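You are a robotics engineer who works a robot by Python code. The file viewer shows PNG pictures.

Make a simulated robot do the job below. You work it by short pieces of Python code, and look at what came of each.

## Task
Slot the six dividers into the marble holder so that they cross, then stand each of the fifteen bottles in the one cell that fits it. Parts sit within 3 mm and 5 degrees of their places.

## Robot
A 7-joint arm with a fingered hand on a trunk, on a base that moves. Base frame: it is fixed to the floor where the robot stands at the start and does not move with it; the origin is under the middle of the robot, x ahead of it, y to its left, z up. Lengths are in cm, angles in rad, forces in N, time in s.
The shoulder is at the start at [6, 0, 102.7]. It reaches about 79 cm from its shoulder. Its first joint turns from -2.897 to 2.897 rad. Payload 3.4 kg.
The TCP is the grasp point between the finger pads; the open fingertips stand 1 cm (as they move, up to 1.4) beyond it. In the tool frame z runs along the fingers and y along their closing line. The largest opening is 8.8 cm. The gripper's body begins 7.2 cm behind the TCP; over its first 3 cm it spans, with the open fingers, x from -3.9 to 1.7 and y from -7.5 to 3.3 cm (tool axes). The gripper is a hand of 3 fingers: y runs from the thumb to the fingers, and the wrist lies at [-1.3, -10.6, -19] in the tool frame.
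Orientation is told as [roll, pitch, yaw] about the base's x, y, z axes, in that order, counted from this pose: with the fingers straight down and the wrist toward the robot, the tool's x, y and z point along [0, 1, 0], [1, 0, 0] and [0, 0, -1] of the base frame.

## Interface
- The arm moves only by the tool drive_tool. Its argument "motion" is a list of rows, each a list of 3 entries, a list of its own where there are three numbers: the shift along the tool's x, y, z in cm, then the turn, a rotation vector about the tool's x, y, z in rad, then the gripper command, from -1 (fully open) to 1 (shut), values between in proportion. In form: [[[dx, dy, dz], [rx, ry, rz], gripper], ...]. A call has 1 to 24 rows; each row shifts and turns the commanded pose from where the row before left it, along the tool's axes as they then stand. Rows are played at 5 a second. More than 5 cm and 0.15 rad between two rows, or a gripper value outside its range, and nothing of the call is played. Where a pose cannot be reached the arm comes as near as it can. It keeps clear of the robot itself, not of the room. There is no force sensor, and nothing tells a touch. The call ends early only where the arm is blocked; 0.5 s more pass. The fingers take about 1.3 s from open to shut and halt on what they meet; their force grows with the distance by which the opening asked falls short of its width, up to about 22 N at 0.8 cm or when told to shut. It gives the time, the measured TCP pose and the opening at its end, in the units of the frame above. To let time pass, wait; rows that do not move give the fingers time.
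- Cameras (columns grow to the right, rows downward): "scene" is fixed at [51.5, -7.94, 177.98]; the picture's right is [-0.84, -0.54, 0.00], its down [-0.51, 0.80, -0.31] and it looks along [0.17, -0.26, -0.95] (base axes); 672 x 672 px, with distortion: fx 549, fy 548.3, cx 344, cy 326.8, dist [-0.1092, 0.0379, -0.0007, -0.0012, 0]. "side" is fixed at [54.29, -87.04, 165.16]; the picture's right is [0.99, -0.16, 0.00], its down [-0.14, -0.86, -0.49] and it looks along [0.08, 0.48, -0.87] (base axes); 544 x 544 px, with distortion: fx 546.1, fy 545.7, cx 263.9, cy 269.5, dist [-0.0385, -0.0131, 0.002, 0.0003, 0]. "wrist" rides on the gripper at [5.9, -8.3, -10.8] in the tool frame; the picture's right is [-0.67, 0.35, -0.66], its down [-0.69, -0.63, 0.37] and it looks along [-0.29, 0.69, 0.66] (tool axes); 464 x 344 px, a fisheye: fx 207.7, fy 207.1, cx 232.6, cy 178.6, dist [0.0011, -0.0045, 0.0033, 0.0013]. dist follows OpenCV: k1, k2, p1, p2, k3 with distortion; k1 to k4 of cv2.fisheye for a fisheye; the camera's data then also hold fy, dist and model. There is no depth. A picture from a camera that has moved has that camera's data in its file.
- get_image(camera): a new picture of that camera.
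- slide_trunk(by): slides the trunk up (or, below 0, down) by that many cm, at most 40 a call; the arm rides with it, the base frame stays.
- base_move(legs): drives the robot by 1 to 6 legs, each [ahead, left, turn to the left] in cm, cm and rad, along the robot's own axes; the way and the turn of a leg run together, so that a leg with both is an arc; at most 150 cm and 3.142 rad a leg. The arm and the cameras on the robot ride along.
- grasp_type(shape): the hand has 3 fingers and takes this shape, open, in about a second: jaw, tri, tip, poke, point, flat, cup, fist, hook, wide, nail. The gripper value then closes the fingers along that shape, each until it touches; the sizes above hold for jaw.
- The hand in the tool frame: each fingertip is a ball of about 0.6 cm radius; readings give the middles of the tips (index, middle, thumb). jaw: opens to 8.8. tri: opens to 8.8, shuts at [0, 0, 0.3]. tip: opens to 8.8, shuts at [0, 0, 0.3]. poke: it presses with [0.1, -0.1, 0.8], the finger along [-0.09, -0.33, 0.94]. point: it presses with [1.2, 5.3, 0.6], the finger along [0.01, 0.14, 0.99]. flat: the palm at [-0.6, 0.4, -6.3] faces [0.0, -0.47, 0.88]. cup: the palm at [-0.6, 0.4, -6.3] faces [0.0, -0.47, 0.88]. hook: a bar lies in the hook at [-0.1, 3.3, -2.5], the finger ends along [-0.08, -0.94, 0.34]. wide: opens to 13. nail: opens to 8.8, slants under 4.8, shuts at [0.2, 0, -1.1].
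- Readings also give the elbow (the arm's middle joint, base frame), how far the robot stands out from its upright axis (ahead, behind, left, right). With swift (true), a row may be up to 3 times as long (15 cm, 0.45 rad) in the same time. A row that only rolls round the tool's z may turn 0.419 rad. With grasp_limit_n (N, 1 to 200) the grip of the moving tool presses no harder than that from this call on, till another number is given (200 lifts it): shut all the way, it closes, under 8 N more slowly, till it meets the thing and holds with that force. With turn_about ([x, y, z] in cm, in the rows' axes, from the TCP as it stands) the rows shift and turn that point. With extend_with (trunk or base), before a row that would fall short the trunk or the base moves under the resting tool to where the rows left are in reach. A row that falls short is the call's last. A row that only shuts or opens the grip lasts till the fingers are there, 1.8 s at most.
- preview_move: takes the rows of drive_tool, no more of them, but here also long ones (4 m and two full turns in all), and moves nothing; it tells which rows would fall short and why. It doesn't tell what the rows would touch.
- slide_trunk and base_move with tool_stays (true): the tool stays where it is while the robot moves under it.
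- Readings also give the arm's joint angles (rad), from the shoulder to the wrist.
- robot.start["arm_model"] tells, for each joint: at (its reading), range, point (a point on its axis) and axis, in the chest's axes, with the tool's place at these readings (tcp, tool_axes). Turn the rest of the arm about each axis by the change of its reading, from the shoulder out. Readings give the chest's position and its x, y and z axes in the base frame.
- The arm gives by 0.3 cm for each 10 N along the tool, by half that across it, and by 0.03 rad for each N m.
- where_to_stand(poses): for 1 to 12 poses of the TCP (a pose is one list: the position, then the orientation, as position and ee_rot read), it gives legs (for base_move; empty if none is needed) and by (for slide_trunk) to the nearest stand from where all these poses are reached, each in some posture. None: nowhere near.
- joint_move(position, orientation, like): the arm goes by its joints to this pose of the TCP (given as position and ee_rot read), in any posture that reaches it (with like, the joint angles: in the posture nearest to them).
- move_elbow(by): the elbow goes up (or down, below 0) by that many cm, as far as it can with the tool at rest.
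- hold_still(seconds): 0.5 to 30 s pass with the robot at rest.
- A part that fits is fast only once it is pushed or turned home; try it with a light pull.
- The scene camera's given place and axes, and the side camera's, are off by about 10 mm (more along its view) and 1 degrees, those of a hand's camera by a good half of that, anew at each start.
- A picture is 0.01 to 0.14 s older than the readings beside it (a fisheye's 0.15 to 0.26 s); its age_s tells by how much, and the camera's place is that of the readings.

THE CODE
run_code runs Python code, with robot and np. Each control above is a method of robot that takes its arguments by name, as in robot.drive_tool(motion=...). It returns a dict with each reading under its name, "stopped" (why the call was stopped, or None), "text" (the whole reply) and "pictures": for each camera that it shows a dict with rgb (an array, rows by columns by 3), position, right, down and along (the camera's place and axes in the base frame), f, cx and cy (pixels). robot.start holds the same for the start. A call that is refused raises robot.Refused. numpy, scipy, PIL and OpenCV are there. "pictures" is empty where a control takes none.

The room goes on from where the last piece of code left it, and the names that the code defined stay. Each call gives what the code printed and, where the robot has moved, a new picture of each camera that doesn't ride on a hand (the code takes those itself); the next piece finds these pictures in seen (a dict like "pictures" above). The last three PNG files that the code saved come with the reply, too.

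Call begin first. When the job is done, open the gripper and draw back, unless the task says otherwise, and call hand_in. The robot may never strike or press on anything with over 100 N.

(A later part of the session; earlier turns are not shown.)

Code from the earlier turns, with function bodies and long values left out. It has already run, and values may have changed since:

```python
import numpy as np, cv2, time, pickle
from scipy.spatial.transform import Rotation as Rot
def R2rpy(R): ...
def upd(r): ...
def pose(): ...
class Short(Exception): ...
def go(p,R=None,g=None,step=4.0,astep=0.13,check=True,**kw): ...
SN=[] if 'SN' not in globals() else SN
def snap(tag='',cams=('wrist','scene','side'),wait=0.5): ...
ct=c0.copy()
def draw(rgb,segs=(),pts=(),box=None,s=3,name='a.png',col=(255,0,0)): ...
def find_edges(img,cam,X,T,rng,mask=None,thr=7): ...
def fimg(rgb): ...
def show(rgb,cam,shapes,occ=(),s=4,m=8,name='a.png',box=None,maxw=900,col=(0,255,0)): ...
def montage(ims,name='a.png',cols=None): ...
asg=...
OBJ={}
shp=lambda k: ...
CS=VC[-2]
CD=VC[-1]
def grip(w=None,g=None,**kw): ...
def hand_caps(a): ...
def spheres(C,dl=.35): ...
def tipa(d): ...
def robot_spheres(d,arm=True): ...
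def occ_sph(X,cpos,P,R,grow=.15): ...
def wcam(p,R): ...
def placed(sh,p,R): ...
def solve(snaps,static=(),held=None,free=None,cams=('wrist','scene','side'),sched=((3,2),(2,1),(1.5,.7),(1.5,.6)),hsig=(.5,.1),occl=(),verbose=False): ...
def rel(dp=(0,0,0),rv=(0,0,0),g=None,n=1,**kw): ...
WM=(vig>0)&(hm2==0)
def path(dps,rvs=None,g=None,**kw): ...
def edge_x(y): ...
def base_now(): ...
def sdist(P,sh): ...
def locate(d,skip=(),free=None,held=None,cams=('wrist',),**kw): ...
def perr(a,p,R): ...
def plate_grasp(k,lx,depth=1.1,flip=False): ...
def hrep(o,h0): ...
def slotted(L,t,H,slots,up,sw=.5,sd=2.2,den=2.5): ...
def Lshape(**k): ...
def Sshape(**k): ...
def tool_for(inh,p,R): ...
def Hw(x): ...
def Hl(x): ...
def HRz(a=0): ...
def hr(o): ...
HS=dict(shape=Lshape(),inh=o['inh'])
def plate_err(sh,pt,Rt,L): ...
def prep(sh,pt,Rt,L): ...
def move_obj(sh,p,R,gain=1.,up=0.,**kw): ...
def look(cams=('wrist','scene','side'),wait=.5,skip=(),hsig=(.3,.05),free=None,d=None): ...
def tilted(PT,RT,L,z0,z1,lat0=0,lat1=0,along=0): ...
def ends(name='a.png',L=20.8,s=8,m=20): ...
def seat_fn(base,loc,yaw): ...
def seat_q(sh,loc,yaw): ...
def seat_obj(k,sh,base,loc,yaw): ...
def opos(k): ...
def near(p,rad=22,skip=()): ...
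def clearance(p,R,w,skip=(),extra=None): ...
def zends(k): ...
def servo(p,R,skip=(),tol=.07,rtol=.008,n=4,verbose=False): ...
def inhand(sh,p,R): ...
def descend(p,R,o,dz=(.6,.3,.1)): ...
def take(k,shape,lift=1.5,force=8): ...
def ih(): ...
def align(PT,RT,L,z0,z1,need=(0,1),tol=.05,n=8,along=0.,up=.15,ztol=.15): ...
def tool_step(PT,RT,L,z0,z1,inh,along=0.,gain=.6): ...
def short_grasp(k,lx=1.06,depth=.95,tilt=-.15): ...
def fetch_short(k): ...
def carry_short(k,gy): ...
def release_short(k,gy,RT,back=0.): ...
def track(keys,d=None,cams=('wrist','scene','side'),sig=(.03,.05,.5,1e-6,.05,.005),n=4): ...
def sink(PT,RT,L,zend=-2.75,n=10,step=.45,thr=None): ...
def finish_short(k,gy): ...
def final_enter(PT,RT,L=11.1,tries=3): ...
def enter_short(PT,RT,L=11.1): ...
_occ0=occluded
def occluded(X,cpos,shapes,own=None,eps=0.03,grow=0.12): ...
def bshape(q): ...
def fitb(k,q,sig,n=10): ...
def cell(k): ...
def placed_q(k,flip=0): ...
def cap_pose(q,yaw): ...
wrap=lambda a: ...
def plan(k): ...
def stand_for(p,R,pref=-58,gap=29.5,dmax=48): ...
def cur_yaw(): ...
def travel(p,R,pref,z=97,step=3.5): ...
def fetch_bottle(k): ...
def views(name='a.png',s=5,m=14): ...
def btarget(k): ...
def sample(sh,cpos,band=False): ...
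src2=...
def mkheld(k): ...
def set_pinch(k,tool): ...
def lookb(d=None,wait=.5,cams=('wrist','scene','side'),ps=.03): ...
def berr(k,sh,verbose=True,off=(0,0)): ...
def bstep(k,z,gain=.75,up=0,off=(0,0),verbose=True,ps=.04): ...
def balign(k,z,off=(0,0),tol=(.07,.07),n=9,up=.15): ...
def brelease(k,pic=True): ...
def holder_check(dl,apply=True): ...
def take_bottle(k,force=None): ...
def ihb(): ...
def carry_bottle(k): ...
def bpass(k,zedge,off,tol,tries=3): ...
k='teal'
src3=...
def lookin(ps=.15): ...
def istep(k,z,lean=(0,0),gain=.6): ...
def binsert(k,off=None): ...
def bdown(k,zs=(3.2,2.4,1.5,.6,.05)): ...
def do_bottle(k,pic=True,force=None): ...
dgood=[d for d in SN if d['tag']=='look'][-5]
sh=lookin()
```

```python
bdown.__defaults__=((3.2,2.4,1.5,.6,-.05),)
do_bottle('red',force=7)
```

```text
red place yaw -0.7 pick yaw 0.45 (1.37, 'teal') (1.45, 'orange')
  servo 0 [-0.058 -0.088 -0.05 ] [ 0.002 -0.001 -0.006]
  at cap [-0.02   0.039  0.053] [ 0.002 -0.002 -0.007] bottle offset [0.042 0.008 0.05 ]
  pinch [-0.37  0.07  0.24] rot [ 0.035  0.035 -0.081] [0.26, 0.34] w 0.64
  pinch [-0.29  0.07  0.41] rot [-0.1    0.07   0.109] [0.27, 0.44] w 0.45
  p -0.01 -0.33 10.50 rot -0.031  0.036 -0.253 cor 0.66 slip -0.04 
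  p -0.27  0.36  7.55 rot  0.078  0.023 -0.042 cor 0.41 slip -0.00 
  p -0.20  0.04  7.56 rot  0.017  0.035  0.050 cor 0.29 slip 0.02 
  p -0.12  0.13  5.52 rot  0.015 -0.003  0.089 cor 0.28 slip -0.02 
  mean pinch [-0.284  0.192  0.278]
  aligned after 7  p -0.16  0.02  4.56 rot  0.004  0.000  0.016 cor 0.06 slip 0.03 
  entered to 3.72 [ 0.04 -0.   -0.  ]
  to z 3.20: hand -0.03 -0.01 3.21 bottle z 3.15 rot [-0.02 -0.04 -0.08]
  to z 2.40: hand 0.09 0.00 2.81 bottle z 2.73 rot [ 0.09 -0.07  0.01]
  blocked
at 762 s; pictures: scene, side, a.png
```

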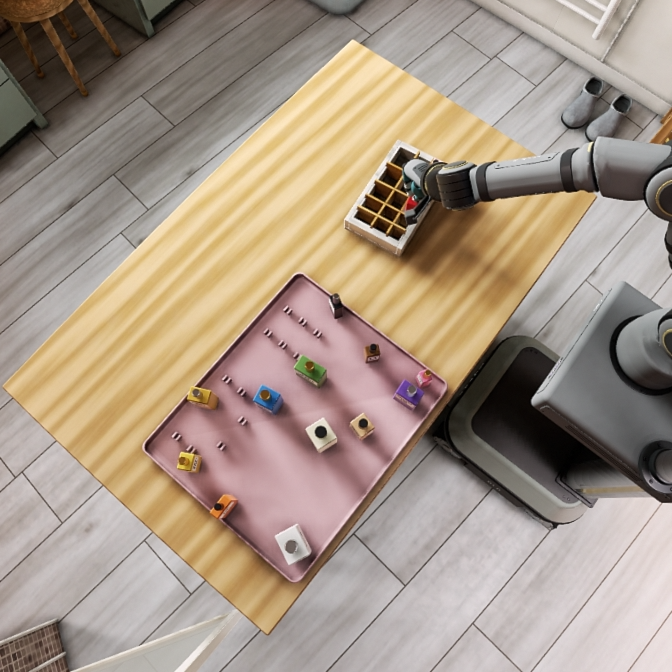

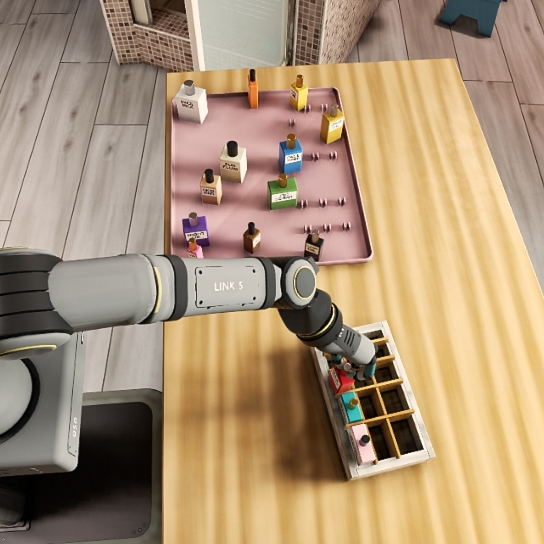

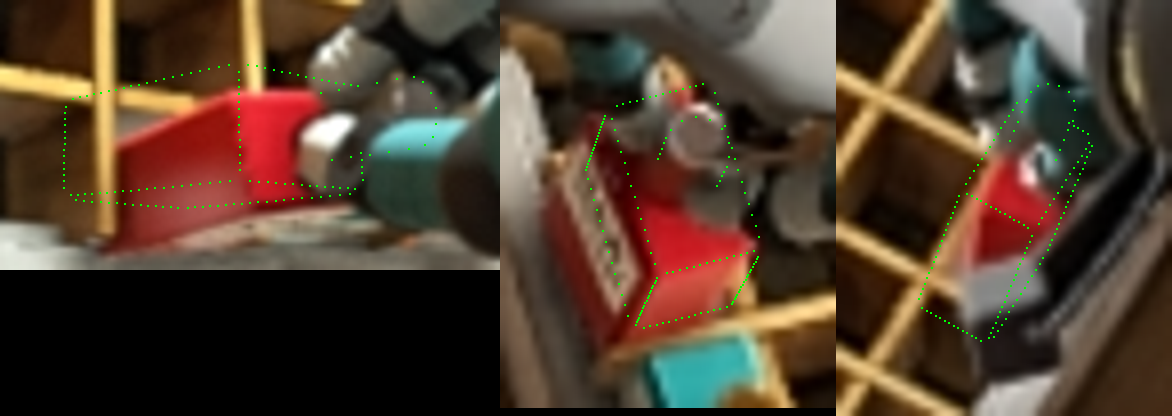

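```python
k='red';dblk=HS['d']
path([(0,0,.5),(0,0,.8),(0,0,1.2),(0,0,1.5)])
def escore(d,o):
    sh=o['held'][0];tot=0
    for cn in('wrist','scene','side'):
        c=wcam(*o['tool'][0]) if cn=='wrist' else (CS if cn=='scene' else CD)
        X,T,HV=sample(sh,c.pos,True);ok,tg,nn,w,pol=find_edges(fimg(d[cn]['rgb']),c,X,T,1.5,WM if cn=='wrist' else None)
        vis=~occluded(X,c.pos,[sh]+near(d['p'],10),sh)&~occ_sph(X,c.pos,*robot_spheres(d,cn!='wrist'))&(X[:,2]>HS.get('zmin',0))
        u=c.proj(X);hw=np.abs(((c.proj(X+HV)-u)*nn).sum(1));ex=np.maximum(np.abs(((u-tg)*nn).sum(1))-hw,0)
        tot+=((ok*w*np.exp(-.5*(ex/.5)**2)-.25)*vis).sum()*(1 if cn=='wrist' else .6)
    return tot
def multilook(d=None,amp=.15,n=14,ps=.06,seed=0):
    d=d or snap('look');R=HS['inh'][1];rs=np.random.RandomState(seed);best=[]
    for i in range(n):
        R1=Rot.from_rotvec(rs.uniform(-amp,amp,3)*(i>0)).as_matrix()@R;HS['inh']=(None,R1);lookb(d,ps=ps)
        best.append((escore(d,HS['o']),HS['inh'][1]))
        if i==n//2: R=max(best,key=lambda b:b[0])[1];amp/=2
    best.sort(key=lambda b:-b[0]);HS['inh']=(None,best[0][1]);sh=lookb(d,ps=ps)
    return sh,[(round(b[0]),Rot.from_matrix(b[1]@best[0][1].T).magnitude().round(2)) for b in best[:5]]
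t0=time.time();sh,sc=multilook(amp=.25,n=20);print(sc,time.time()-t0);berr(k,sh,2);ihb();views()
```

```text
Traceback (most recent call last):
  File "code74", line 21, in <module>
    t0=time.time();sh,sc=multilook(amp=.25,n=20);print(sc,time.time()-t0);berr(k,sh,2);ihb();views()
                         ~~~~~~~~~^^^^^^^^^^^^^^
  File "code74", line 20, in multilook
    return sh,[(round(b[0]),Rot.from_matrix(b[1]@best[0][1].T).magnitude().round(2)) for b in best[:5]]
                            ^^^^^^^^^^^^^^^^^^^^^^^^^^^^^^^^^^^^^^^^^^^^^^^^^^^^
AttributeError: 'float' object has no attribute 'round'
at 764 s; pictures: scene, side
```

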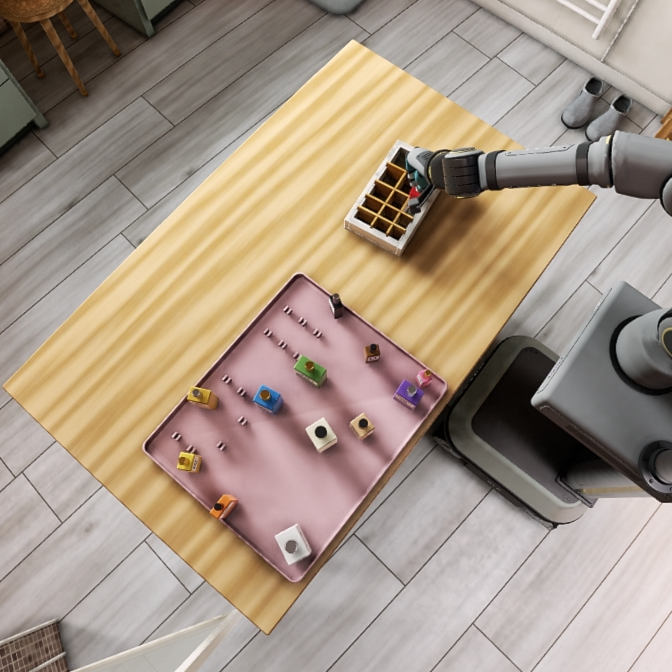

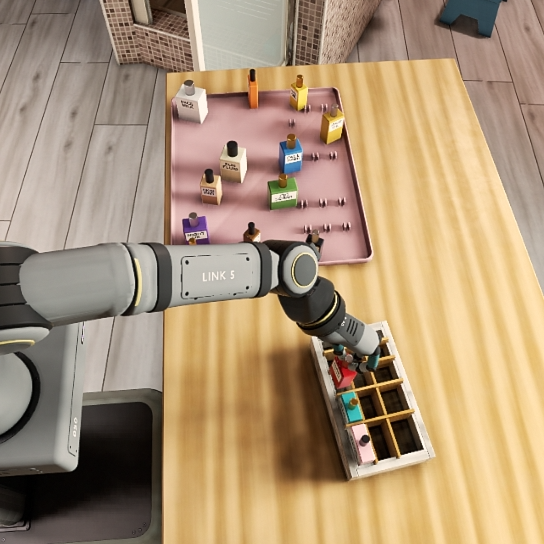

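```python
def multilook(d=None,amp=.15,n=14,ps=.06,seed=0):
    d=d or snap('look');R=HS['inh'][1];rs=np.random.RandomState(seed);best=[]
    for i in range(n):
        R1=Rot.from_rotvec(rs.uniform(-amp,amp,3)*(i>0)).as_matrix()@R;HS['inh']=(None,R1);lookb(d,ps=ps)
        best.append((escore(d,HS['o']),HS['inh'][1]))
        if i==n//2: R=max(best,key=lambda b:b[0])[1];amp/=2
    best.sort(key=lambda b:-b[0]);HS['inh']=(None,best[0][1]);sh=lookb(d,ps=ps)
    return sh,[(round(b[0]),round(Rot.from_matrix(b[1]@best[0][1].T).magnitude(),2)) for b in best[:5]]
t0=time.time();sh,sc=multilook(HS['d'],amp=.2,n=14);print(sc,time.time()-t0);berr(k,sh,2);ihb();views()
i0=[d['i'] for d in SN if d['tag']=='pre'][-1];LK=SN[i0+1:]
print([(d['r']['grip_width'],np.round(R2rpy(d['R']),2).tolist()) for d in LK])
montage([draw(d['wrist']['rgb'],box=(160,180,270,260),s=3,name=None) for d in [LK[i] for i in(0,1,2,3,5,-5,-4,-3,-2,-1)]],'b.png',5)
```

```text
[(90, 0.0), (89, 0.01), (83, 0.01), (80, 0.04), (73, 0.07)] 27.222923040390015
  p -0.82 -0.05  6.46 rot -0.010  0.090  0.107 cor 1.02 slip 0.02 [0.32, 0.33, 0.24, 0.18]
  pinch [-0.33  0.07  0.32] rot [0.075 0.004 0.032] [0.33, 0.24, 0.18] w 0.41
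[(0.64, [0.0, -0.0, 0.44]), (0.45, [-0.03, -0.03, -0.78]), (0.38, [-0.06, 0.09, -0.61]), (0.63, [-0.02, 0.08, -0.38]), (0.49, [-0.07, 0.04, -0.34]), (0.48, [-0.07, 0.01, -0.39]), (0.55, [-0.08, 0.01, -0.45]), (0.43, [-0.11, -0.0, -0.52]), (0.43, [-0.12, -0.03, -0.63]), (0.43, [-0.08, -0.01, -0.6]), (0.43, [-0.06, -0.0, -0.55]), (0.43, [-0.09, -0.01, -0.57]), (0.43, [-0.07, -0.0, -0.55]), (0.55, [-0.07, -0.0, -0.55]), (0.55, [-0.07, -0.01, -0.56]), (0.45, [-0.07, -0.02, -0.56]), (0.41, [-0.07, -0.01, -0.56])]
at 764 s; pictures: a.png, b.png
```

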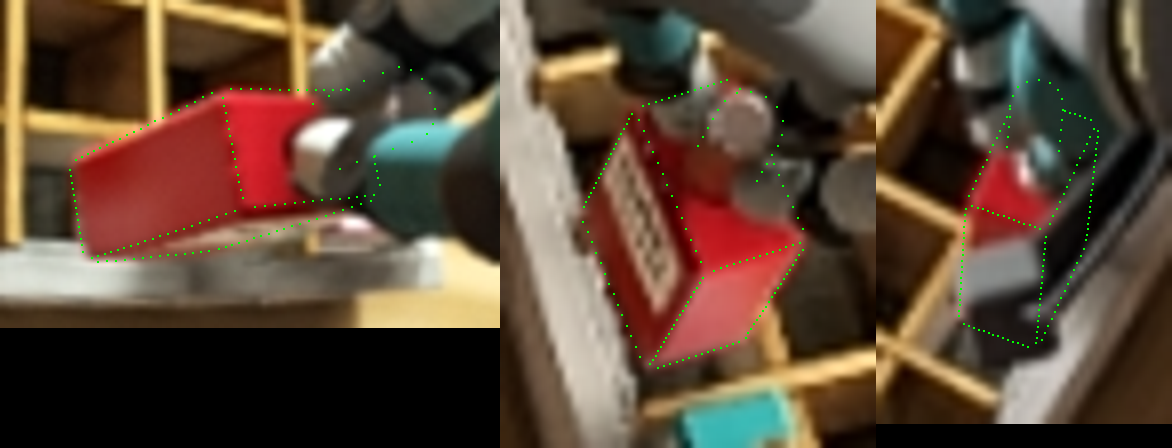

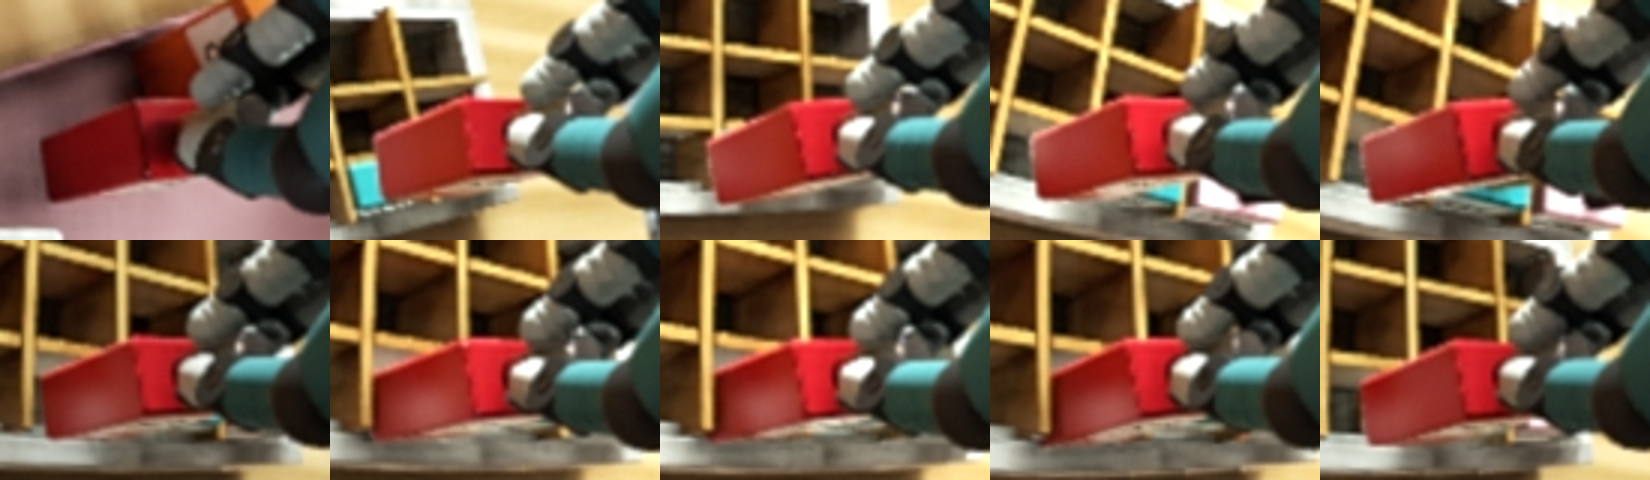

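```python
lib10=r'''
from scipy.ndimage import gaussian_filter1d,maximum_filter1d
def hull_mask(c,sh,shape):
    lo,hi=sh['boxes'][0];P=np.array([[a,b,z] for a in(lo[0],hi[0]) for b in(lo[1],hi[1]) for z in(lo[2],hi[2])])@sh['R'].T+sh['p']
    m=np.zeros(shape,np.uint8);cv2.fillConvexPoly(m,(cv2.convexHull(c.proj(P).astype(np.float32))*16).round().astype(np.int32),1,shift=4);return m
def post_map(img,c,sh,sph,others,er):
    m=hull_mask(c,sh,img.shape[:2]);di=cv2.distanceTransform(m,cv2.DIST_L2,3);do=cv2.distanceTransform(1-m,cv2.DIST_L2,3)
    yy,xx=np.nonzero(do<14);uv=np.stack([xx,yy],-1).astype(float);rd=c.ray(uv)
    o=(c.pos-sh['p'])@sh['R'];dl=rd@sh['R'];lo,hi=sh['boxes'][0];t=np.minimum((lo-o)/dl,(hi-o)/dl).max(1)
    L0=np.linalg.norm(sh['p']+sh['R'][:,2]*hi[2]/2-c.pos);t=np.where(m[yy,xx]>0,np.clip(t,L0-6,L0+6),L0);X=c.pos+rd*t[:,None]
    hid=occ_sph(X,c.pos,*sph,grow=.05);hid2=_occ0(X,c.pos,others,grow=.1)
    lab=cv2.cvtColor(img/255,cv2.COLOR_RGB2Lab)[yy,xx]*[.45,1,1]
    F=lab[(di[yy,xx]>er)&~hid&~hid2];B=lab[(do[yy,xx]>er)]
    P=np.zeros(img.shape[:2],np.float32)
    if len(F)<12: return P
    rs=np.random.RandomState(0);F=F[rs.permutation(len(F))[:250]];B=B[rs.permutation(len(B))[:500]]
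    kde=lambda A:(1/(1+((lab[:,None]-A[None])**2).sum(-1)/6**2)**3).mean(1)+2e-4
    f,b=kde(F),kde(B);P[yy,xx]=(f-b)/(f+b);return P
def gsearch(d,R,tool,amp=.12,sprior=.06,wr=.22):
    p,Rt=tool;sh=placed(HS['shape'],p+Rt@(HS['pin']-R[:,2]*HS['hp']),Rt@R);pin=p+Rt@HS['pin'];others=near(d['p'],10)
    Js=[];Fs=[];s=np.arange(-12,12.01,.25)
    for cn in('wrist','scene','side'):
        if cn not in d: continue
        c=wcam(p,Rt) if cn=='wrist' else (CS if cn=='scene' else CD);img=fimg(d[cn]['rgb']);sph=robot_spheres(d,cn!='wrist')
        X,T,HV=sample(sh,c.pos,True)
        v=~occluded(X,c.pos,[sh]+others,sh)&~occ_sph(X,c.pos,*sph)&(X[:,2]>HS.get('zmin',0))
        u=c.proj(X);t=c.proj(X+.01*T)-u;tl=np.linalg.norm(t,axis=1);v&=tl/.01>.2*c.f/np.linalg.norm(X-c.pos,axis=1)
        if v.sum()<5: continue
        X,u,t,HV=X[v],u[v],t[v]/tl[v,None],HV[v];n=np.stack([-t[:,1],t[:,0]],-1)
        m=hull_mask(c,sh,img.shape[:2]);sd=cv2.distanceTransform(1-m,cv2.DIST_L2,5)-cv2.distanceTransform(m,cv2.DIST_L2,5)
        at=lambda A,G:cv2.remap(A,G[...,0].astype(np.float32),G[...,1].astype(np.float32),cv2.INTER_LINEAR)
        q=at(sd,u[:,None]+np.array([-2,0,2.])[None,:,None]*n[:,None]);n*=np.where(q[:,2]>=q[:,0],1,-1)[:,None]
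        body=((X-sh['p'])@sh['R'])[:,2]<sh['boxes'][0][1][2]+.01;sil=(np.abs(q[:,1])<(2.6 if cn=='wrist' else 1.6))&body
        G=u[:,None]+s[None,:,None]*n[:,None];pr=sum(at(img,G+k*t[:,None]) for k in(-1,0,1))/3
        g=np.linalg.norm(gaussian_filter1d(pr,1.5,axis=1,order=1),axis=-1)*4;g=g/(g+18);g=g-gaussian_filter1d(g,10,axis=1)*.6
        hw=np.abs(((c.proj(X+HV)-u)*n).sum(1));f=np.array([maximum_filter1d(g[i],1+2*int(hw[i]*3)) for i in range(len(g))]);f=gaussian_filter1d(f,1.8,axis=1)*2
        P=post_map(img,c,sh,sph,others,3.5 if cn=='wrist' else 1.8);reg=np.cumsum(at(P,G),1)*.25;reg=np.interp(0,[0],[0])+reg-reg.max(1,keepdims=True)
        f+=wr*sil[:,None]*np.maximum(reg,-5)
        Js.append(np.stack([((c.proj(X+1e-4*np.cross(Rt[:,a],X-pin))-u)*n).sum(1)/1e-4 for a in range(3)],-1));Fs.append(f*(1 if cn=='wrist' else .7))
    J=np.vstack(Js);F=np.vstack(Fs).astype(np.float32)
    ax=np.arange(-amp,amp+1e-6,.008);az=np.arange(-amp*1.25,amp*1.25+1e-6,.0125);TH=np.stack(np.meshgrid(ax,ax,az,indexing='ij'),-1).reshape(-1,3)
    sc=np.zeros(len(TH))
    for i in range(len(J)): sc+=F[i][np.clip(((TH@J[i]+12)*4+.5).astype(int),0,len(s)-1)]
    sc-=1.5*((TH/sprior)**2).sum(1)
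    j=sc.argmax();far=(np.abs(TH-TH[j])>[.03,.03,.05]).any(1)
    return Rot.from_rotvec(TH[j]).as_matrix()@R,sc[j]-sc[far].max(),np.abs(TH[j]).max()
def lookb(d=None,wait=.5,ps=.04,amp=.12,cams=('wrist','scene','side')):
    d=d or snap('look',cams=cams,wait=wait);R=HS['inh'][1];hd=lambda R:(HS['shape'],HS['pin']-R[:,2]*HS['hp'],R)
    o=solve([d],static=near(d['p']),held=hd(R),cams=('wrist',),sched=((2,1),(1.5,.7)),hsig=(1e-4,1e-5));tool=o['tool'][0]
    for it in range(3):
        R,mg,ch=gsearch(d,R,tool,amp if it==0 else min(amp,.064))
        if ch<.03: break
    HS['Rg']=R;HS['margin']=mg
    o=solve([d],static=near(d['p']),held=hd(R),cams=cams,sched=((1.5,.8),(1.5,.6),(1.5,.5)),hsig=(ps,.012));R=o['inh'][1]
    HS['inh']=o['inh'];HS['d']=d;HS['o']=o;HS['pinm']=o['inh'][0]+R[:,2]*HS['hp'];return o['held'][0]
'''
exec(lib10);open('lib10.py','w').write(lib10)
HS['pin']=np.array([-.3,.12,.3]);ims=[];t0=time.time()
rv=lambda R:Rot.from_matrix(R@HS['R0'].T).as_rotvec()
for j,d in enumerate(LK):
    if j in(14,15): continue
    HS['inh']=(None,HS['R0']);sh=lookb(d,ps=.06);e=berr(k,sh,False)
    print(j,rv(HS['Rg']),rv(HS['inh'][1]),HS['pinm'].round(2),e['p'].round(2),round(HS['margin'],1))
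    if j in(0,1,2,3,5,8,12,13): ims.append(show(d['wrist']['rgb'],wcam(*HS['o']['tool'][0]),[sh],box=(160,185,260,260),s=4,name=None))
print((time.time()-t0)/15);montage(ims,'a.png',4)
```

```text
0 [ 0.04   0.024 -0.068] [ 0.04   0.028 -0.066] [-0.37  0.08  0.28] [-5.41 67.18  0.47] 7.8
1 [ 0.04  -0.016  0.008] [ 0.025 -0.008  0.001] [-0.35 -0.    0.33] [-0.1  -0.11 13.62] 8.4
2 [ 0.024 -0.016 -0.08 ] [ 0.014 -0.025 -0.075] [-0.27  0.02  0.3 ] [-0.87 -0.09 10.56] 4.6
3 [0.064 0.009 0.028] [0.066 0.004 0.026] [-0.3  0.1  0.3] [-1.26  0.17  7.64] 9.6
4 [ 0.056  0.    -0.017] [ 0.057  0.002 -0.012] [-0.32  0.09  0.31] [-0.97 -0.2   7.64] 3.1
5 [ 0.048  0.016 -0.055] [ 0.043  0.023 -0.058] [-0.36  0.06  0.27] [-0.72 -0.08  5.56] 8.3
6 [0.064 0.032 0.02 ] [0.056 0.034 0.024] [-0.34  0.06  0.25] [-0.72 -0.13  4.55] 7.3
7 [ 0.048  0.039 -0.043] [ 0.048  0.042 -0.035] [-0.34  0.05  0.31] [-0.73 -0.04  4.78] 3.2
8 [ 0.056  0.024 -0.017] [ 0.047  0.027 -0.012] [-0.32  0.06  0.33] [-0.54 -0.38  4.67] 7.7
9 [ 0.064  0.032 -0.03 ] [ 0.051  0.036 -0.029] [-0.34  0.04  0.32] [-0.61  0.01  4.7 ] 5.5
10 [ 0.056  0.047 -0.06 ] [ 0.047  0.05  -0.06 ] [-0.35  0.06  0.35] [-0.61  0.15  4.58] 5.6
11 [ 0.056  0.016 -0.005] [0.042 0.015 0.002] [-0.34  0.05  0.31] [-0.72 -0.23  4.79] 5.2
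12 [ 0.056  0.024 -0.03 ] [ 0.049  0.03  -0.02 ] [-0.35  0.06  0.32] [-0.71 -0.02  4.58] 4.7
13 [ 0.08   0.048 -0.043] [ 0.074  0.056 -0.036] [-0.36  0.05  0.34] [-0.77  0.15  3.82] 4.7
16 [ 0.088  0.008 -0.03 ] [ 0.078  0.005 -0.021] [-0.33  0.06  0.3 ] [-0.84 -0.05  6.47] 4.7
1.2564789136250814
at 764 s; pictures: a.png
```

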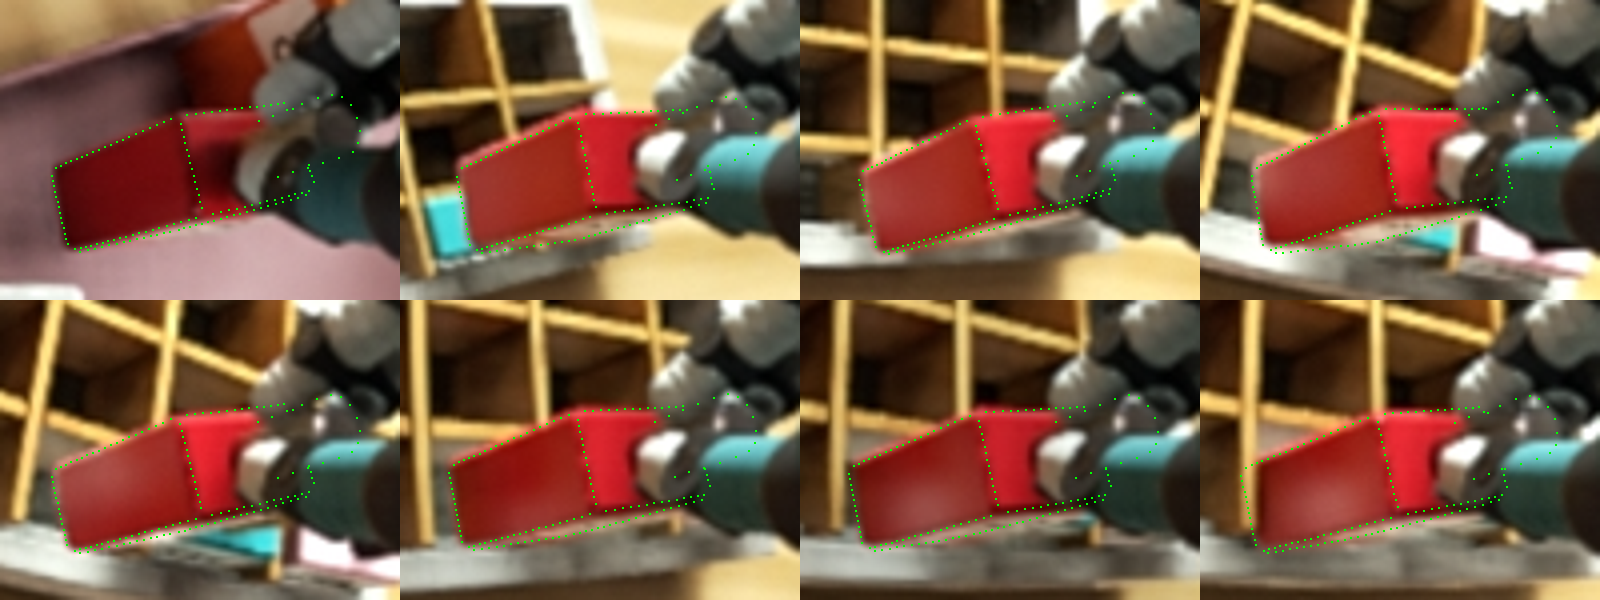

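```python
HS['pin']=np.array([-.33,.06,.3])
def lookin(ps=.15):
    HS['zmin']=80.9;HS['inh']=(HS['inh'][0],HS['Rgood'])
    try: return lookb(ps=ps,amp=.08)
    finally: HS['zmin']=0
def balign(k,z,off=(0,0),tol=(.07,.07),n=10,up=.15):
    e=berr(k,HS['o']['held'][0],False,off)
    for i in range(n):
        if (e['cxy']<np.array(tol)+.007*i).all() and np.abs(e['rv'][:2]).max()<.03 and abs(e['p'][2]-z)<.15:
            print('  aligned after',i,'margin %.1f'%HS['margin'],end='');return berr(k,HS['o']['held'][0],True,off)
        e=bstep(k,z,gain=.75 if e['corner']>.15 else .55,up=up if abs(e['p'][2]-z)<.4 else 0,off=off,verbose=False)
    berr(k,HS['o']['held'][0],2,off);raise Short('not aligned')
sh=lookb();berr(k,sh);bstep(k,5.6,gain=.9);bstep(k,5.0)
if binsert(k): brelease(k)
else: views()
```

```text
p -0.84 -0.05  6.46 rot -0.008  0.089  0.151 cor 1.12 slip -0.00 
  p -0.16 -0.06  5.58 rot -0.011  0.019  0.002 cor 0.16 slip 0.01 
  p -0.03 -0.06  5.05 rot -0.008  0.012 -0.009 cor 0.07 slip 0.02 
  aligned after 2 margin 4.0  p -0.07  0.02  4.74 rot  0.003  0.008 -0.019 cor 0.09 slip 0.02 
  entered to 3.73 [0.05 0.02 0.01]
  to z 3.20: hand -0.04 -0.02 3.13 bottle z 3.04 rot [0.05 0.02 0.03]
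  to z 2.40: hand 0.07 -0.06 2.34 bottle z 2.23 rot [-0.01  0.01  0.03]
  to z 1.50: hand 0.07 0.07 1.52 bottle z 1.37 rot [0.   0.02 0.02]
  to z 0.60: hand -0.03 0.05 0.67 bottle z 0.55 rot [ 0.    0.02 -0.  ]
  to z -0.05: hand -0.02 -0.02 -0.01 bottle z -0.10 rot [ 0.01  0.08 -0.02]
holder moved [-0.006 -0.008 -0.002]
red off its place by [-0.08  -0.024 -0.01  -0.081] (99, 0.23)
at 781 s; pictures: scene, side, a.png
```

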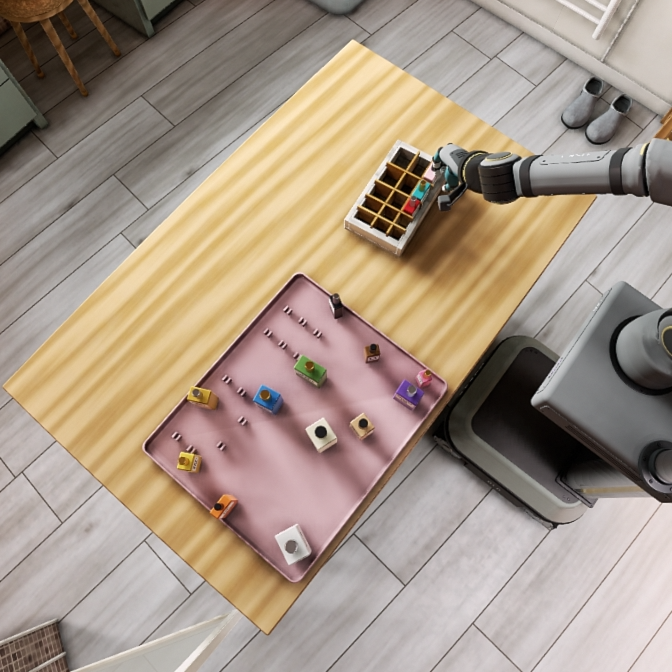

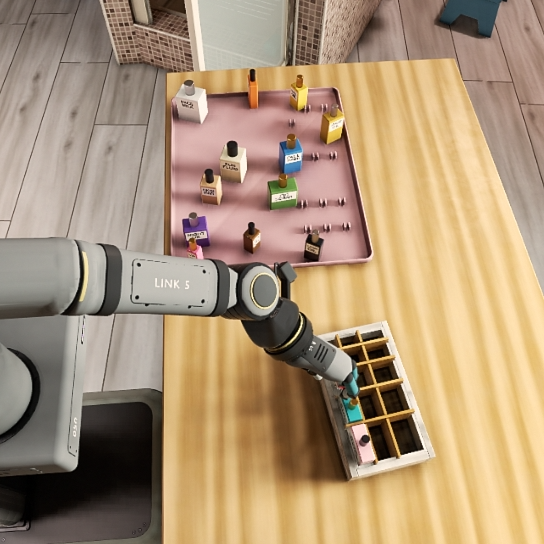

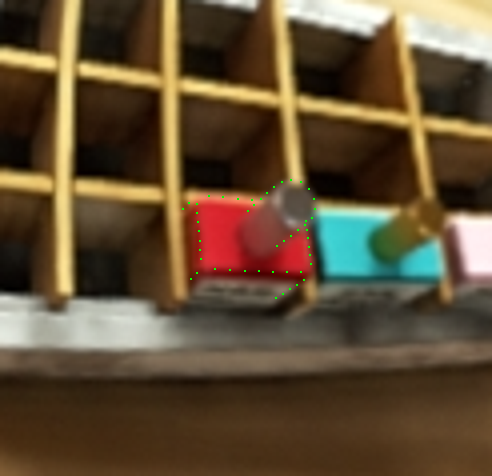

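```python
def take_bottle(k,force=None):
    q=OBJ[k][1];vol=q[3]*q[4]*q[5];force=force or (7 if vol<50 else 10 if vol<90 else 13)
    d0=snap('pre');o0=locate(d0);shape=mkheld(k);set_pinch(k,o0['tool'][0])
    HS['pin']=np.array([-.3,.08,.3])
    h0=inhand(placed(shape,shp(k)['p'],shp(k)['R']),*o0['tool'][0]);del OBJ[k]
    HS.update(shape=shape,inh=h0[1:],R0=h0[2],key=k)
    grip(g=1,grasp_limit_n=force);upd(robot.hold_still(seconds=.7))
    path([(0,0,.4),(0,0,.8)]);sh=lookb(ps=.1);ihb()
    assert HS['d']['r']['grip_width']>.1 and np.abs(Rot.from_matrix(HS['inh'][1]@HS['R0'].T).as_rotvec()).max()<.25 and abs(HS['pinm'][2]-.3)<.3
def ihb(): print('  pinch',HS['pinm'].round(2),'rot',Rot.from_matrix(HS['inh'][1]@HS['R0'].T).as_rotvec(),'margin %.1f'%HS['margin'],'w',HS['d']['r']['grip_width'])
def plan(k):
    best=[];q=OBJ[k][1];w=2*q[6]+1.1
    for yp in np.arange(-1.3,.71,.1):
        c1=clearance(*cap_pose(placed_q(k),yp),w-.2,skip=(k,))[0]
        for fl in(0,1):
            yk=wrap(yp+q[2]-placed_q(k,fl)[2])
            if abs(yk)>1.75: continue
            p,R=cap_pose(q,yk);c0_=clearance(p,R,w+.3,skip=(k,))[0]
            wr=p+R@[-1.3,-10.6,-19];reach=wr[0]-(edge_x(wr[1])-29+6)
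            if reach>52: continue
            sc=min(c1[0],.9)+min(c0_[0],1.0)-.5*abs(yp+.25)-.2*max(0,abs(yk)-1)
            best.append((round(sc,2),round(yp,2),round(yk,2),fl,c1,c0_,round(reach,1)))
    return max(best)
def carry_bottle(k):
    c,Rt=btarget(k);p,R=pose();go(p+[0,0,4],R,step=2)
    pt,Rtool=tool_for(HS['inh'],c+[0,0,12],Rt)
    travel(pt,Rtool,pt[1]+2,step=3,z=max(97,pt[2]));sh=lookb(ps=.1);ihb();pm=[HS['pinm']]
    assert HS['d']['r']['grip_width']>.1 and abs(HS['pinm'][2]-.3)<.4
    go(*tool_for(HS['inh'],c+[0,0,10.3],Rt),step=2);sh=lookb(ps=.1);pm.append(HS['pinm']);berr(k,sh)
    e=bstep(k,7.6,gain=.9,ps=.1);pm.append(HS['pinm'])
    if e['corner']>.3: e=bstep(k,7.6,gain=.8,ps=.1)
    assert e['corner']<.35,e
    pm=np.mean(pm,0);HS['pin'][:2]+=.7*(pm-HS['pin'])[:2];HS['hp']+=.6*(pm[2]-.3)
    e=bstep(k,5.2,gain=.8);ihb()
def bring(k,force=None):
    fetch_bottle(k);take_bottle(k,force);carry_bottle(k);views('b.png',s=4)
def put(k,off=None,pic=False):
    if binsert(k,off): brelease(k,pic);return True
    views();return False
bring('brown')
```

```text
brown place yaw -0.2 pick yaw -1.02 (0.96, 'red') (6.24, 'purple')
  servo 0 [-0.043  0.039 -0.199] [-0.    -0.001 -0.002]
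  at cap [ 0.06  -0.006  0.138] [-0.001 -0.    -0.001] bottle offset [-0.013 -0.011  0.04 ]
  pinch [-0.32  0.16  0.23] rot [0.054 0.028 0.087] margin 5.3 w 0.53
  pinch [-0.35  0.06  0.26] rot [ 0.045  0.057 -0.022] margin 3.6 w 0.67
  p  0.05  0.00 10.20 rot -0.014 -0.020 -0.008 cor 0.06 slip 0.06 
  p -0.17  0.04  7.72 rot -0.007  0.037 -0.098 cor 0.30 slip -0.01 
  p -0.13 -0.06  5.13 rot -0.005  0.005  0.058 cor 0.20 slip -0.00 
  pinch [-0.33  0.07  0.3 ] rot [0.056 0.036 0.008] margin 1.1 w 0.52
at 806 s; pictures: scene, side, b.png
```

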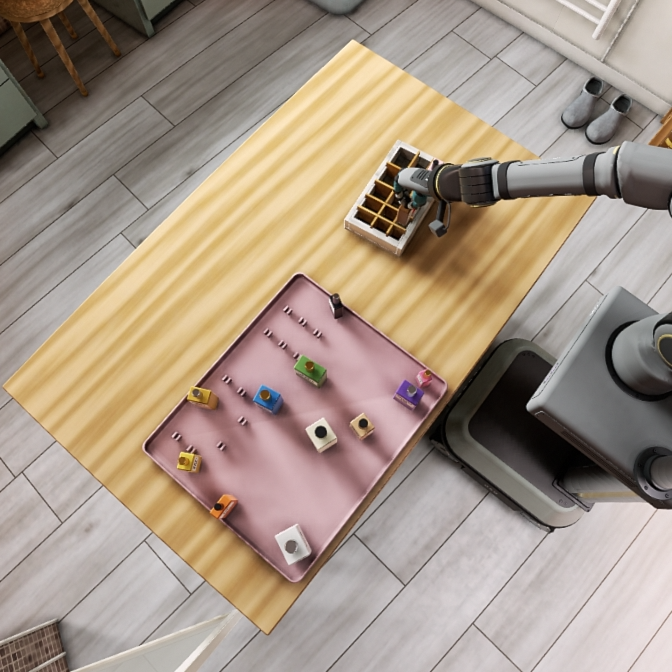

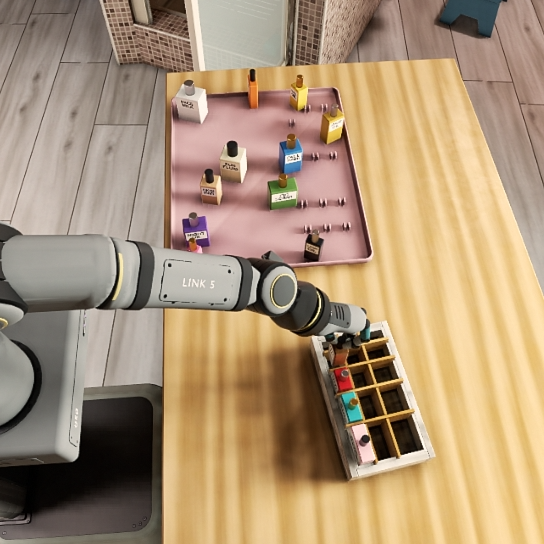

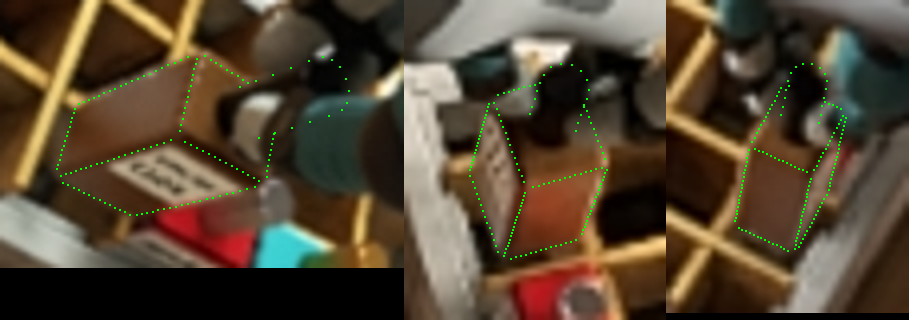

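```python
if put('brown'): bring('rose')
```

```text
p -0.10 -0.20  4.58 rot -0.014  0.005 -0.000 cor 0.20 slip 0.00 [0.32, 0.37, 0.24, 0.27]
Traceback (most recent call last):
  File "code79", line 2, in <module>
    if put('brown'): bring('rose')
       ~~~^^^^^^^^^
  File "code78", line 39, in put
    if binsert(k,off): brelease(k,pic);return True
       ~~~~~~~^^^^^^^
  File "code72", line 18, in binsert
    e0=balign(k,4.62,.13*b+(0 if off is None else np.array(off)),np.where(b!=0,.13,.065));HS['Rgood']=HS['inh'][1].copy()
  File "code77", line 13, in balign
    berr(k,HS['o']['held'][0],2,off);raise Short('not aligned')
                                     ^^^^^^^^^^^^^^^^^^^^^^^^^^
Short: not aligned
at 819 s; pictures: scene, side
```

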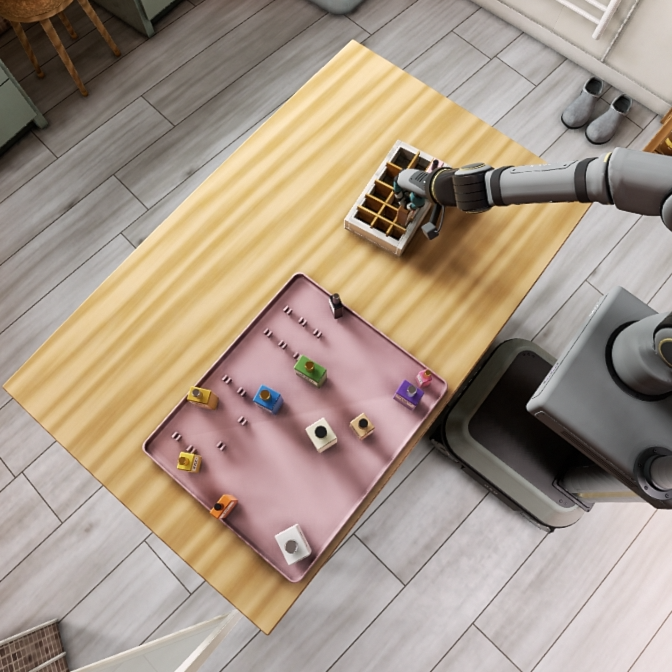

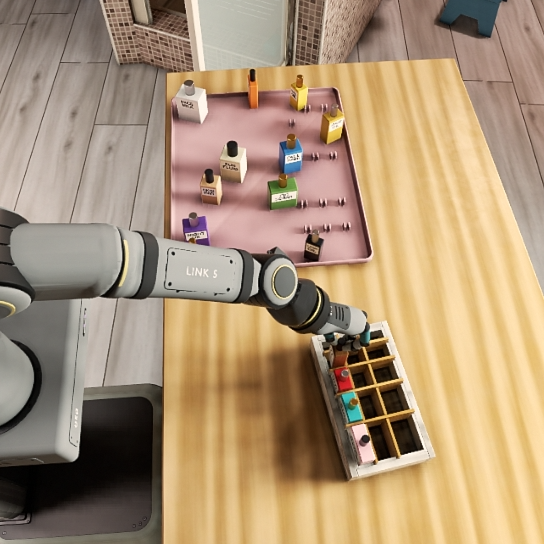

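```python
k='brown';ims=[];keep=dict(HS)
for j,d in enumerate(SN[-10:]):
    sh=lookb(d);e=berr(k,sh,False);tp,tR=HS['o']['tool'][0];pin=HRz().T@(tp+tR@HS['pin']-cell(k))
    print(j,rv(HS['inh'][1]),e['p'].round(2),e['rv'].round(3),'hand',pin[:2].round(2),round(HS['margin'],1),d['r']['grip_width'])
    if j>1: ims.append(show(d['wrist']['rgb'],wcam(tp,tR),[sh],box=(160,185,250,255),s=4,name=None))
montage(ims,'a.png',4)
```

```text
0 [ 0.053  0.046 -0.006] [-0.14  0.07  4.69] [ 0.003 -0.001  0.04 ] hand [-0.1   0.05] 2.0 0.41
1 [ 0.049  0.011 -0.011] [-0.19 -0.24  4.53] [-0.032  0.005  0.016] hand [-0.12  0.01] 0.9 0.49
2 [ 0.042 -0.004 -0.003] [-0.06 -0.19  4.68] [-0.026 -0.005  0.008] hand [-0.06 -0.01] 2.4 0.49
3 [ 0.063  0.043 -0.044] [-0.25  0.21  4.62] [0.04  0.012 0.032] hand [-0.11 -0.04] 4.9 0.49
4 [0.051 0.005 0.005] [ 0.   -0.19  4.6 ] [-0.029 -0.006 -0.046] hand [-0.02  0.03] 4.2 0.49
5 [ 0.049  0.006 -0.018] [-0.18 -0.12  4.65] [-0.009  0.003  0.01 ] hand [-0.12 -0.03] 2.0 0.49
6 [ 0.062  0.06  -0.092] [-0.09  0.39  4.72] [ 0.049 -0.005  0.077] hand [-0.1   0.06] 1.8 0.56
7 [ 0.068  0.083 -0.074] [-0.22  0.25  4.48] [ 0.038 -0.002  0.009] hand [-0.18  0.01] 2.5 0.55
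8 [ 0.041  0.04  -0.015] [-0.14 -0.18  4.58] [-0.034 -0.011 -0.06 ] hand [-0.14  0.09] 3.4 0.6
9 [ 0.05   0.033 -0.027] [-0.09 -0.2   4.58] [-0.014  0.005  0.001] hand [-0.05 -0.08] 2.2 0.6
at 819 s; pictures: a.png
```

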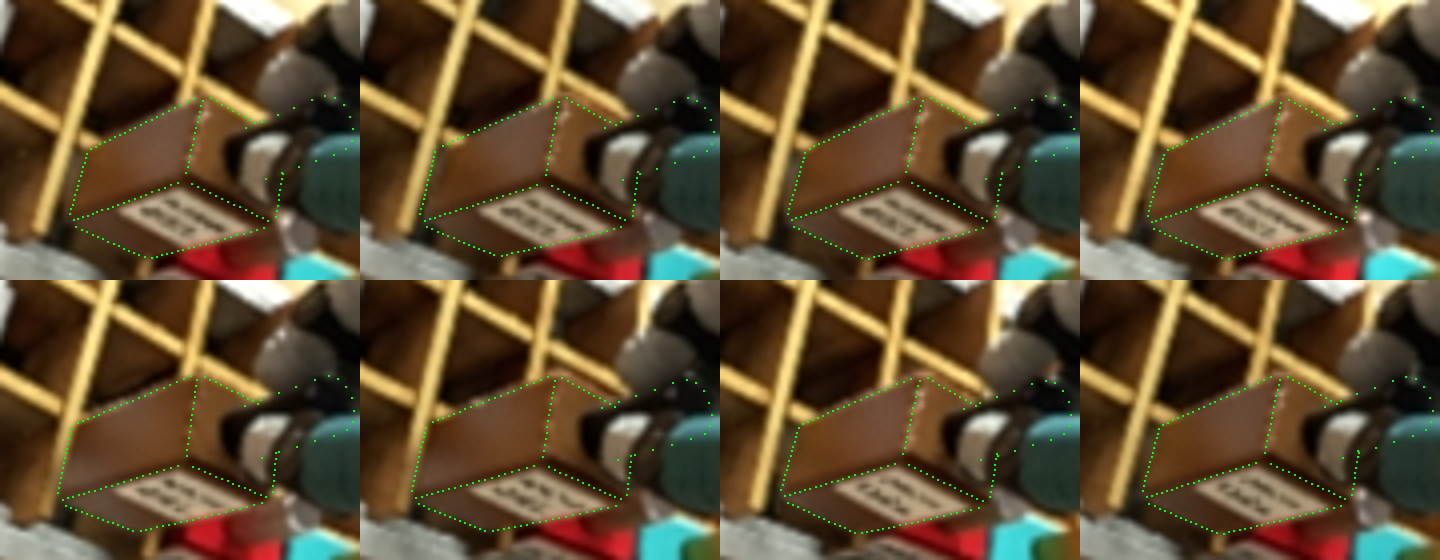

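```python
lib11=r'''
class Tmpl:
    def __init__(s,d,R):
        s.R=R.copy();s.pin=HS['pin'].copy();sh=placed(HS['shape'],s.pin-R[:,2]*HS['hp'],R);img=fimg(d['wrist']['rgb'])
        m=hull_mask(ct,sh,img.shape[:2]);di=cv2.distanceTransform(m,cv2.DIST_L2,5);yy,xx=np.nonzero(di>3.2)
        rd=ct.ray(np.stack([xx,yy],-1).astype(float));o=(ct.pos-sh['p'])@R;dl=rd@R;lo,hi=sh['boxes'][0]
        X=ct.pos+rd*np.minimum((lo-o)/dl,(hi-o)/dl).max(1)[:,None]
        v=~occ_sph(X,ct.pos,*spheres(hand_caps(tipa(d))),grow=.25)&~_occ0(X,ct.pos,[dict(sh,boxes=[])],grow=.15)
        s.X=X[v];s.ij=(yy[v]-yy.min(),xx[v]-xx.min());s.sz=(np.ptp(yy)+1,np.ptp(xx)+1);s.I0=s.get(s.prep(d),np.zeros(6))
    def prep(s,d): return cv2.GaussianBlur(np.sqrt(fimg(d['wrist']['rgb'])+4),(0,0),.5)
    def pts(s,x): return s.pin+x[3:]+(s.X-s.pin)@Rot.from_rotvec(x[:3]).as_matrix().T
    def get(s,img,x):
        u=ct.proj(s.pts(x)).astype(np.float32);return cv2.remap(img,u[None,:,0],u[None,:,1],cv2.INTER_CUBIC)[0]
    def hp(s,v,w):
        A=np.zeros(s.sz+(4,),np.float32);A[s.ij]=np.concatenate([v*w[:,None],w[:,None]],1);B=cv2.GaussianBlur(A,(0,0),2.)[s.ij]
        return (v-B[:,:3]/(B[:,3:]+1e-6))*w[:,None]
    def track(s,d,x0,tool=None,grid=.05):
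        img=s.prep(d);w=np.ones(len(s.X),np.float32)
        if tool is not None:
            Xw=s.pts(x0)@tool[1].T+tool[0];w=(~_occ0(Xw,wcam(*tool).pos,near(d['p'],10),grow=.22)).astype(np.float32)
        if w.sum()<60: return x0,0.
        T=s.hp(s.I0,w);nT=np.sqrt((T*T).sum())
        def ncc(x):
            I=s.hp(s.get(img,x),w);return (I*T).sum()/(nT*np.sqrt((I*I).sum())+1e-9)
        g=np.arange(-grid,grid+1e-6,.0167);x=max((x0+[a,b,0,0,0,0] for a in g for b in g),key=lambda x:ncc(x)-2*((x-x0)**2).sum())
        sg=np.array([.03,.03,.03,.025,.025,.04])
        for it in range(7):
            I=s.hp(s.get(img,x),w);a=nT/np.sqrt((I*I).sum());r=(a*I-T).ravel()
            J=np.stack([(a*(s.hp(s.get(img,x+e),w)-s.hp(s.get(img,x-e),w))/(2*e.sum())).ravel() for e in np.diag([.008]*3+[.03]*3)],-1)
            sd=max(.05,np.sqrt((r*r).sum()/(3*w.sum())));ww=1/(1+(r/(2*sd))**2)/sd**2/12
            x=x-np.linalg.solve(J.T@(J*ww[:,None])+np.diag(1/sg**2),J.T@(ww*r)+(x-x0*[1,1,1,0,0,1])/sg**2)
        return x,ncc(x)
def tool_of(d):
    R=HS['inh'][1];return solve([d],static=near(d['p']),held=(HS['shape'],HS['pin']-R[:,2]*HS['hp'],R),cams=('wrist',),sched=((2,1),(1.5,.7),(1.5,.6)),hsig=(1e-4,1e-5))
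def anchor(ds,verbose=True):
    """absolute fits of several pictures, tied together by the texture; the last one is the template"""
    Rs=[];pm=[]
    for d in ds: lookb(d,ps=.08);Rs.append(HS['inh'][1]);pm.append(HS['pinm'])
    T=Tmpl(ds[-1],Rs[-1]);est=[];ps=[];cc=[]
    for d,R,p in zip(ds,Rs,pm):
        x,c=T.track(d,np.zeros(6));cc.append(c)
        est.append(Rot.from_matrix(Rot.from_rotvec(-x[:3]).as_matrix()@R@T.R.T).as_rotvec());ps.append(p-x[3:])
    est=np.array(est);m=np.median(est,0)
    for it in range(5):
        w=1/(1+(((est-m)/[.012,.012,.025])**2).sum(1));m=(w[:,None]*est).sum(0)/w.sum()
    p=(w[:,None]*np.array(ps)).sum(0)/w.sum();HS['pin'][:2]=p[:2];HS['hp']+=p[2]-.3
    HS['T']=Tmpl(ds[-1],Rot.from_rotvec(m).as_matrix()@T.R);HS['tx']=np.zeros(6)
    if verbose: print('  anchor rot',Rot.from_matrix(HS['T'].R@HS['R0'].T).as_rotvec(),'spread',(est-m).std(0),'pin',p.round(2),'ncc',np.round(cc,2))
def lookt(d=None,**kw):
    d=d or snap('look');T=HS['T'];o=tool_of(d);tool=o['tool'][0]
    x,c=T.track(d,HS['tx'],tool);HS['tx']=x;HS['margin']=c
    R=Rot.from_rotvec(x[:3]).as_matrix()@T.R;HS['pinm']=T.pin+x[3:];HS['inh']=(HS['pinm']-R[:,2]*HS['hp'],R)
    o['inh']=HS['inh'];o['held']=[placed(HS['shape'],tool[0]+tool[1]@HS['inh'][0],tool[1]@R)];HS['d']=d;HS['o']=o
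    return o['held'][0]
'''
exec(lib11);open('lib11.py','w').write(lib11)
i0=[d['i'] for d in SN if d['tag']=='pre'][-1];LK=SN[i0+1:];print(len(LK))
HS['inh']=(None,HS['R0']);anchor(LK[1:5])
for j,d in enumerate(LK[1:]):
    sh=lookt(d);e=berr(k,sh,False);print(j,HS['tx'],e['p'].round(2),e['rv'].round(3),round(HS['margin'],2))
views(s=5)
```

```text
15
  anchor rot [0.043 0.041 0.002] spread [0.012 0.004 0.036] pin [-0.34  0.04  0.31] ncc [0.94 0.95 0.96 1.  ]
0 [-0.003  0.01  -0.022  0.004  0.021 -0.023] [ 0.12  0.14 13.62] [ 0.021 -0.016  0.106] 0.94
1 [-0.009  0.009 -0.013  0.045  0.035 -0.016] [-0.02  0.06 10.28] [-0.011 -0.007 -0.009] 0.95
2 [-0.    -0.006  0.003  0.018  0.008  0.009] [-0.18 -0.04  7.7 ] [-0.011  0.024 -0.019] 0.96
3 [ 0.     0.     0.    -0.003  0.002  0.002] [-0.07 -0.04  5.12] [-0.003 -0.008  0.065] 1.0
4 [-0.006  0.007 -0.027 -0.018 -0.002 -0.005] [-0.05  0.02  4.64] [ 0.001 -0.015  0.06 ] 0.97
5 [-0.004 -0.025 -0.023 -0.008  0.019 -0.041] [-0.13 -0.23  4.55] [-0.03  -0.004  0.026] 0.94
6 [-0.004 -0.027 -0.021 -0.009  0.011 -0.055] [-0.02 -0.11  4.67] [-0.009 -0.012  0.024] 0.94
7 [-0.005 -0.028 -0.02  -0.001  0.    -0.066] [-0.15 -0.04  4.65] [ 0.004 -0.003  0.006] 0.94
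8 [-0.004 -0.029 -0.023  0.     0.001 -0.063] [ 0.05 -0.16  4.63] [-0.027 -0.018 -0.019] 0.93
9 [-0.002 -0.026 -0.025 -0.005 -0.    -0.071] [-0.14 -0.07  4.72] [-0.003 -0.006  0.016] 0.94
10 [-0.002  0.002 -0.076  0.028  0.017 -0.037] [-0.    0.25  4.7 ] [ 0.027 -0.018  0.059] 0.94
11 [ 0.015  0.025 -0.083  0.035  0.022 -0.03 ] [-0.18  0.15  4.54] [ 0.017 -0.004  0.016] 0.94
12 [-0.004  0.    -0.026  0.011  0.006 -0.043] [-0.11 -0.15  4.66] [-0.034 -0.012 -0.051] 0.95
13 [-0.006 -0.004 -0.019  0.007  0.004 -0.045] [-0.05 -0.18  4.63] [-0.014 -0.008 -0.008] 0.96
at 819 s; pictures: a.png
```

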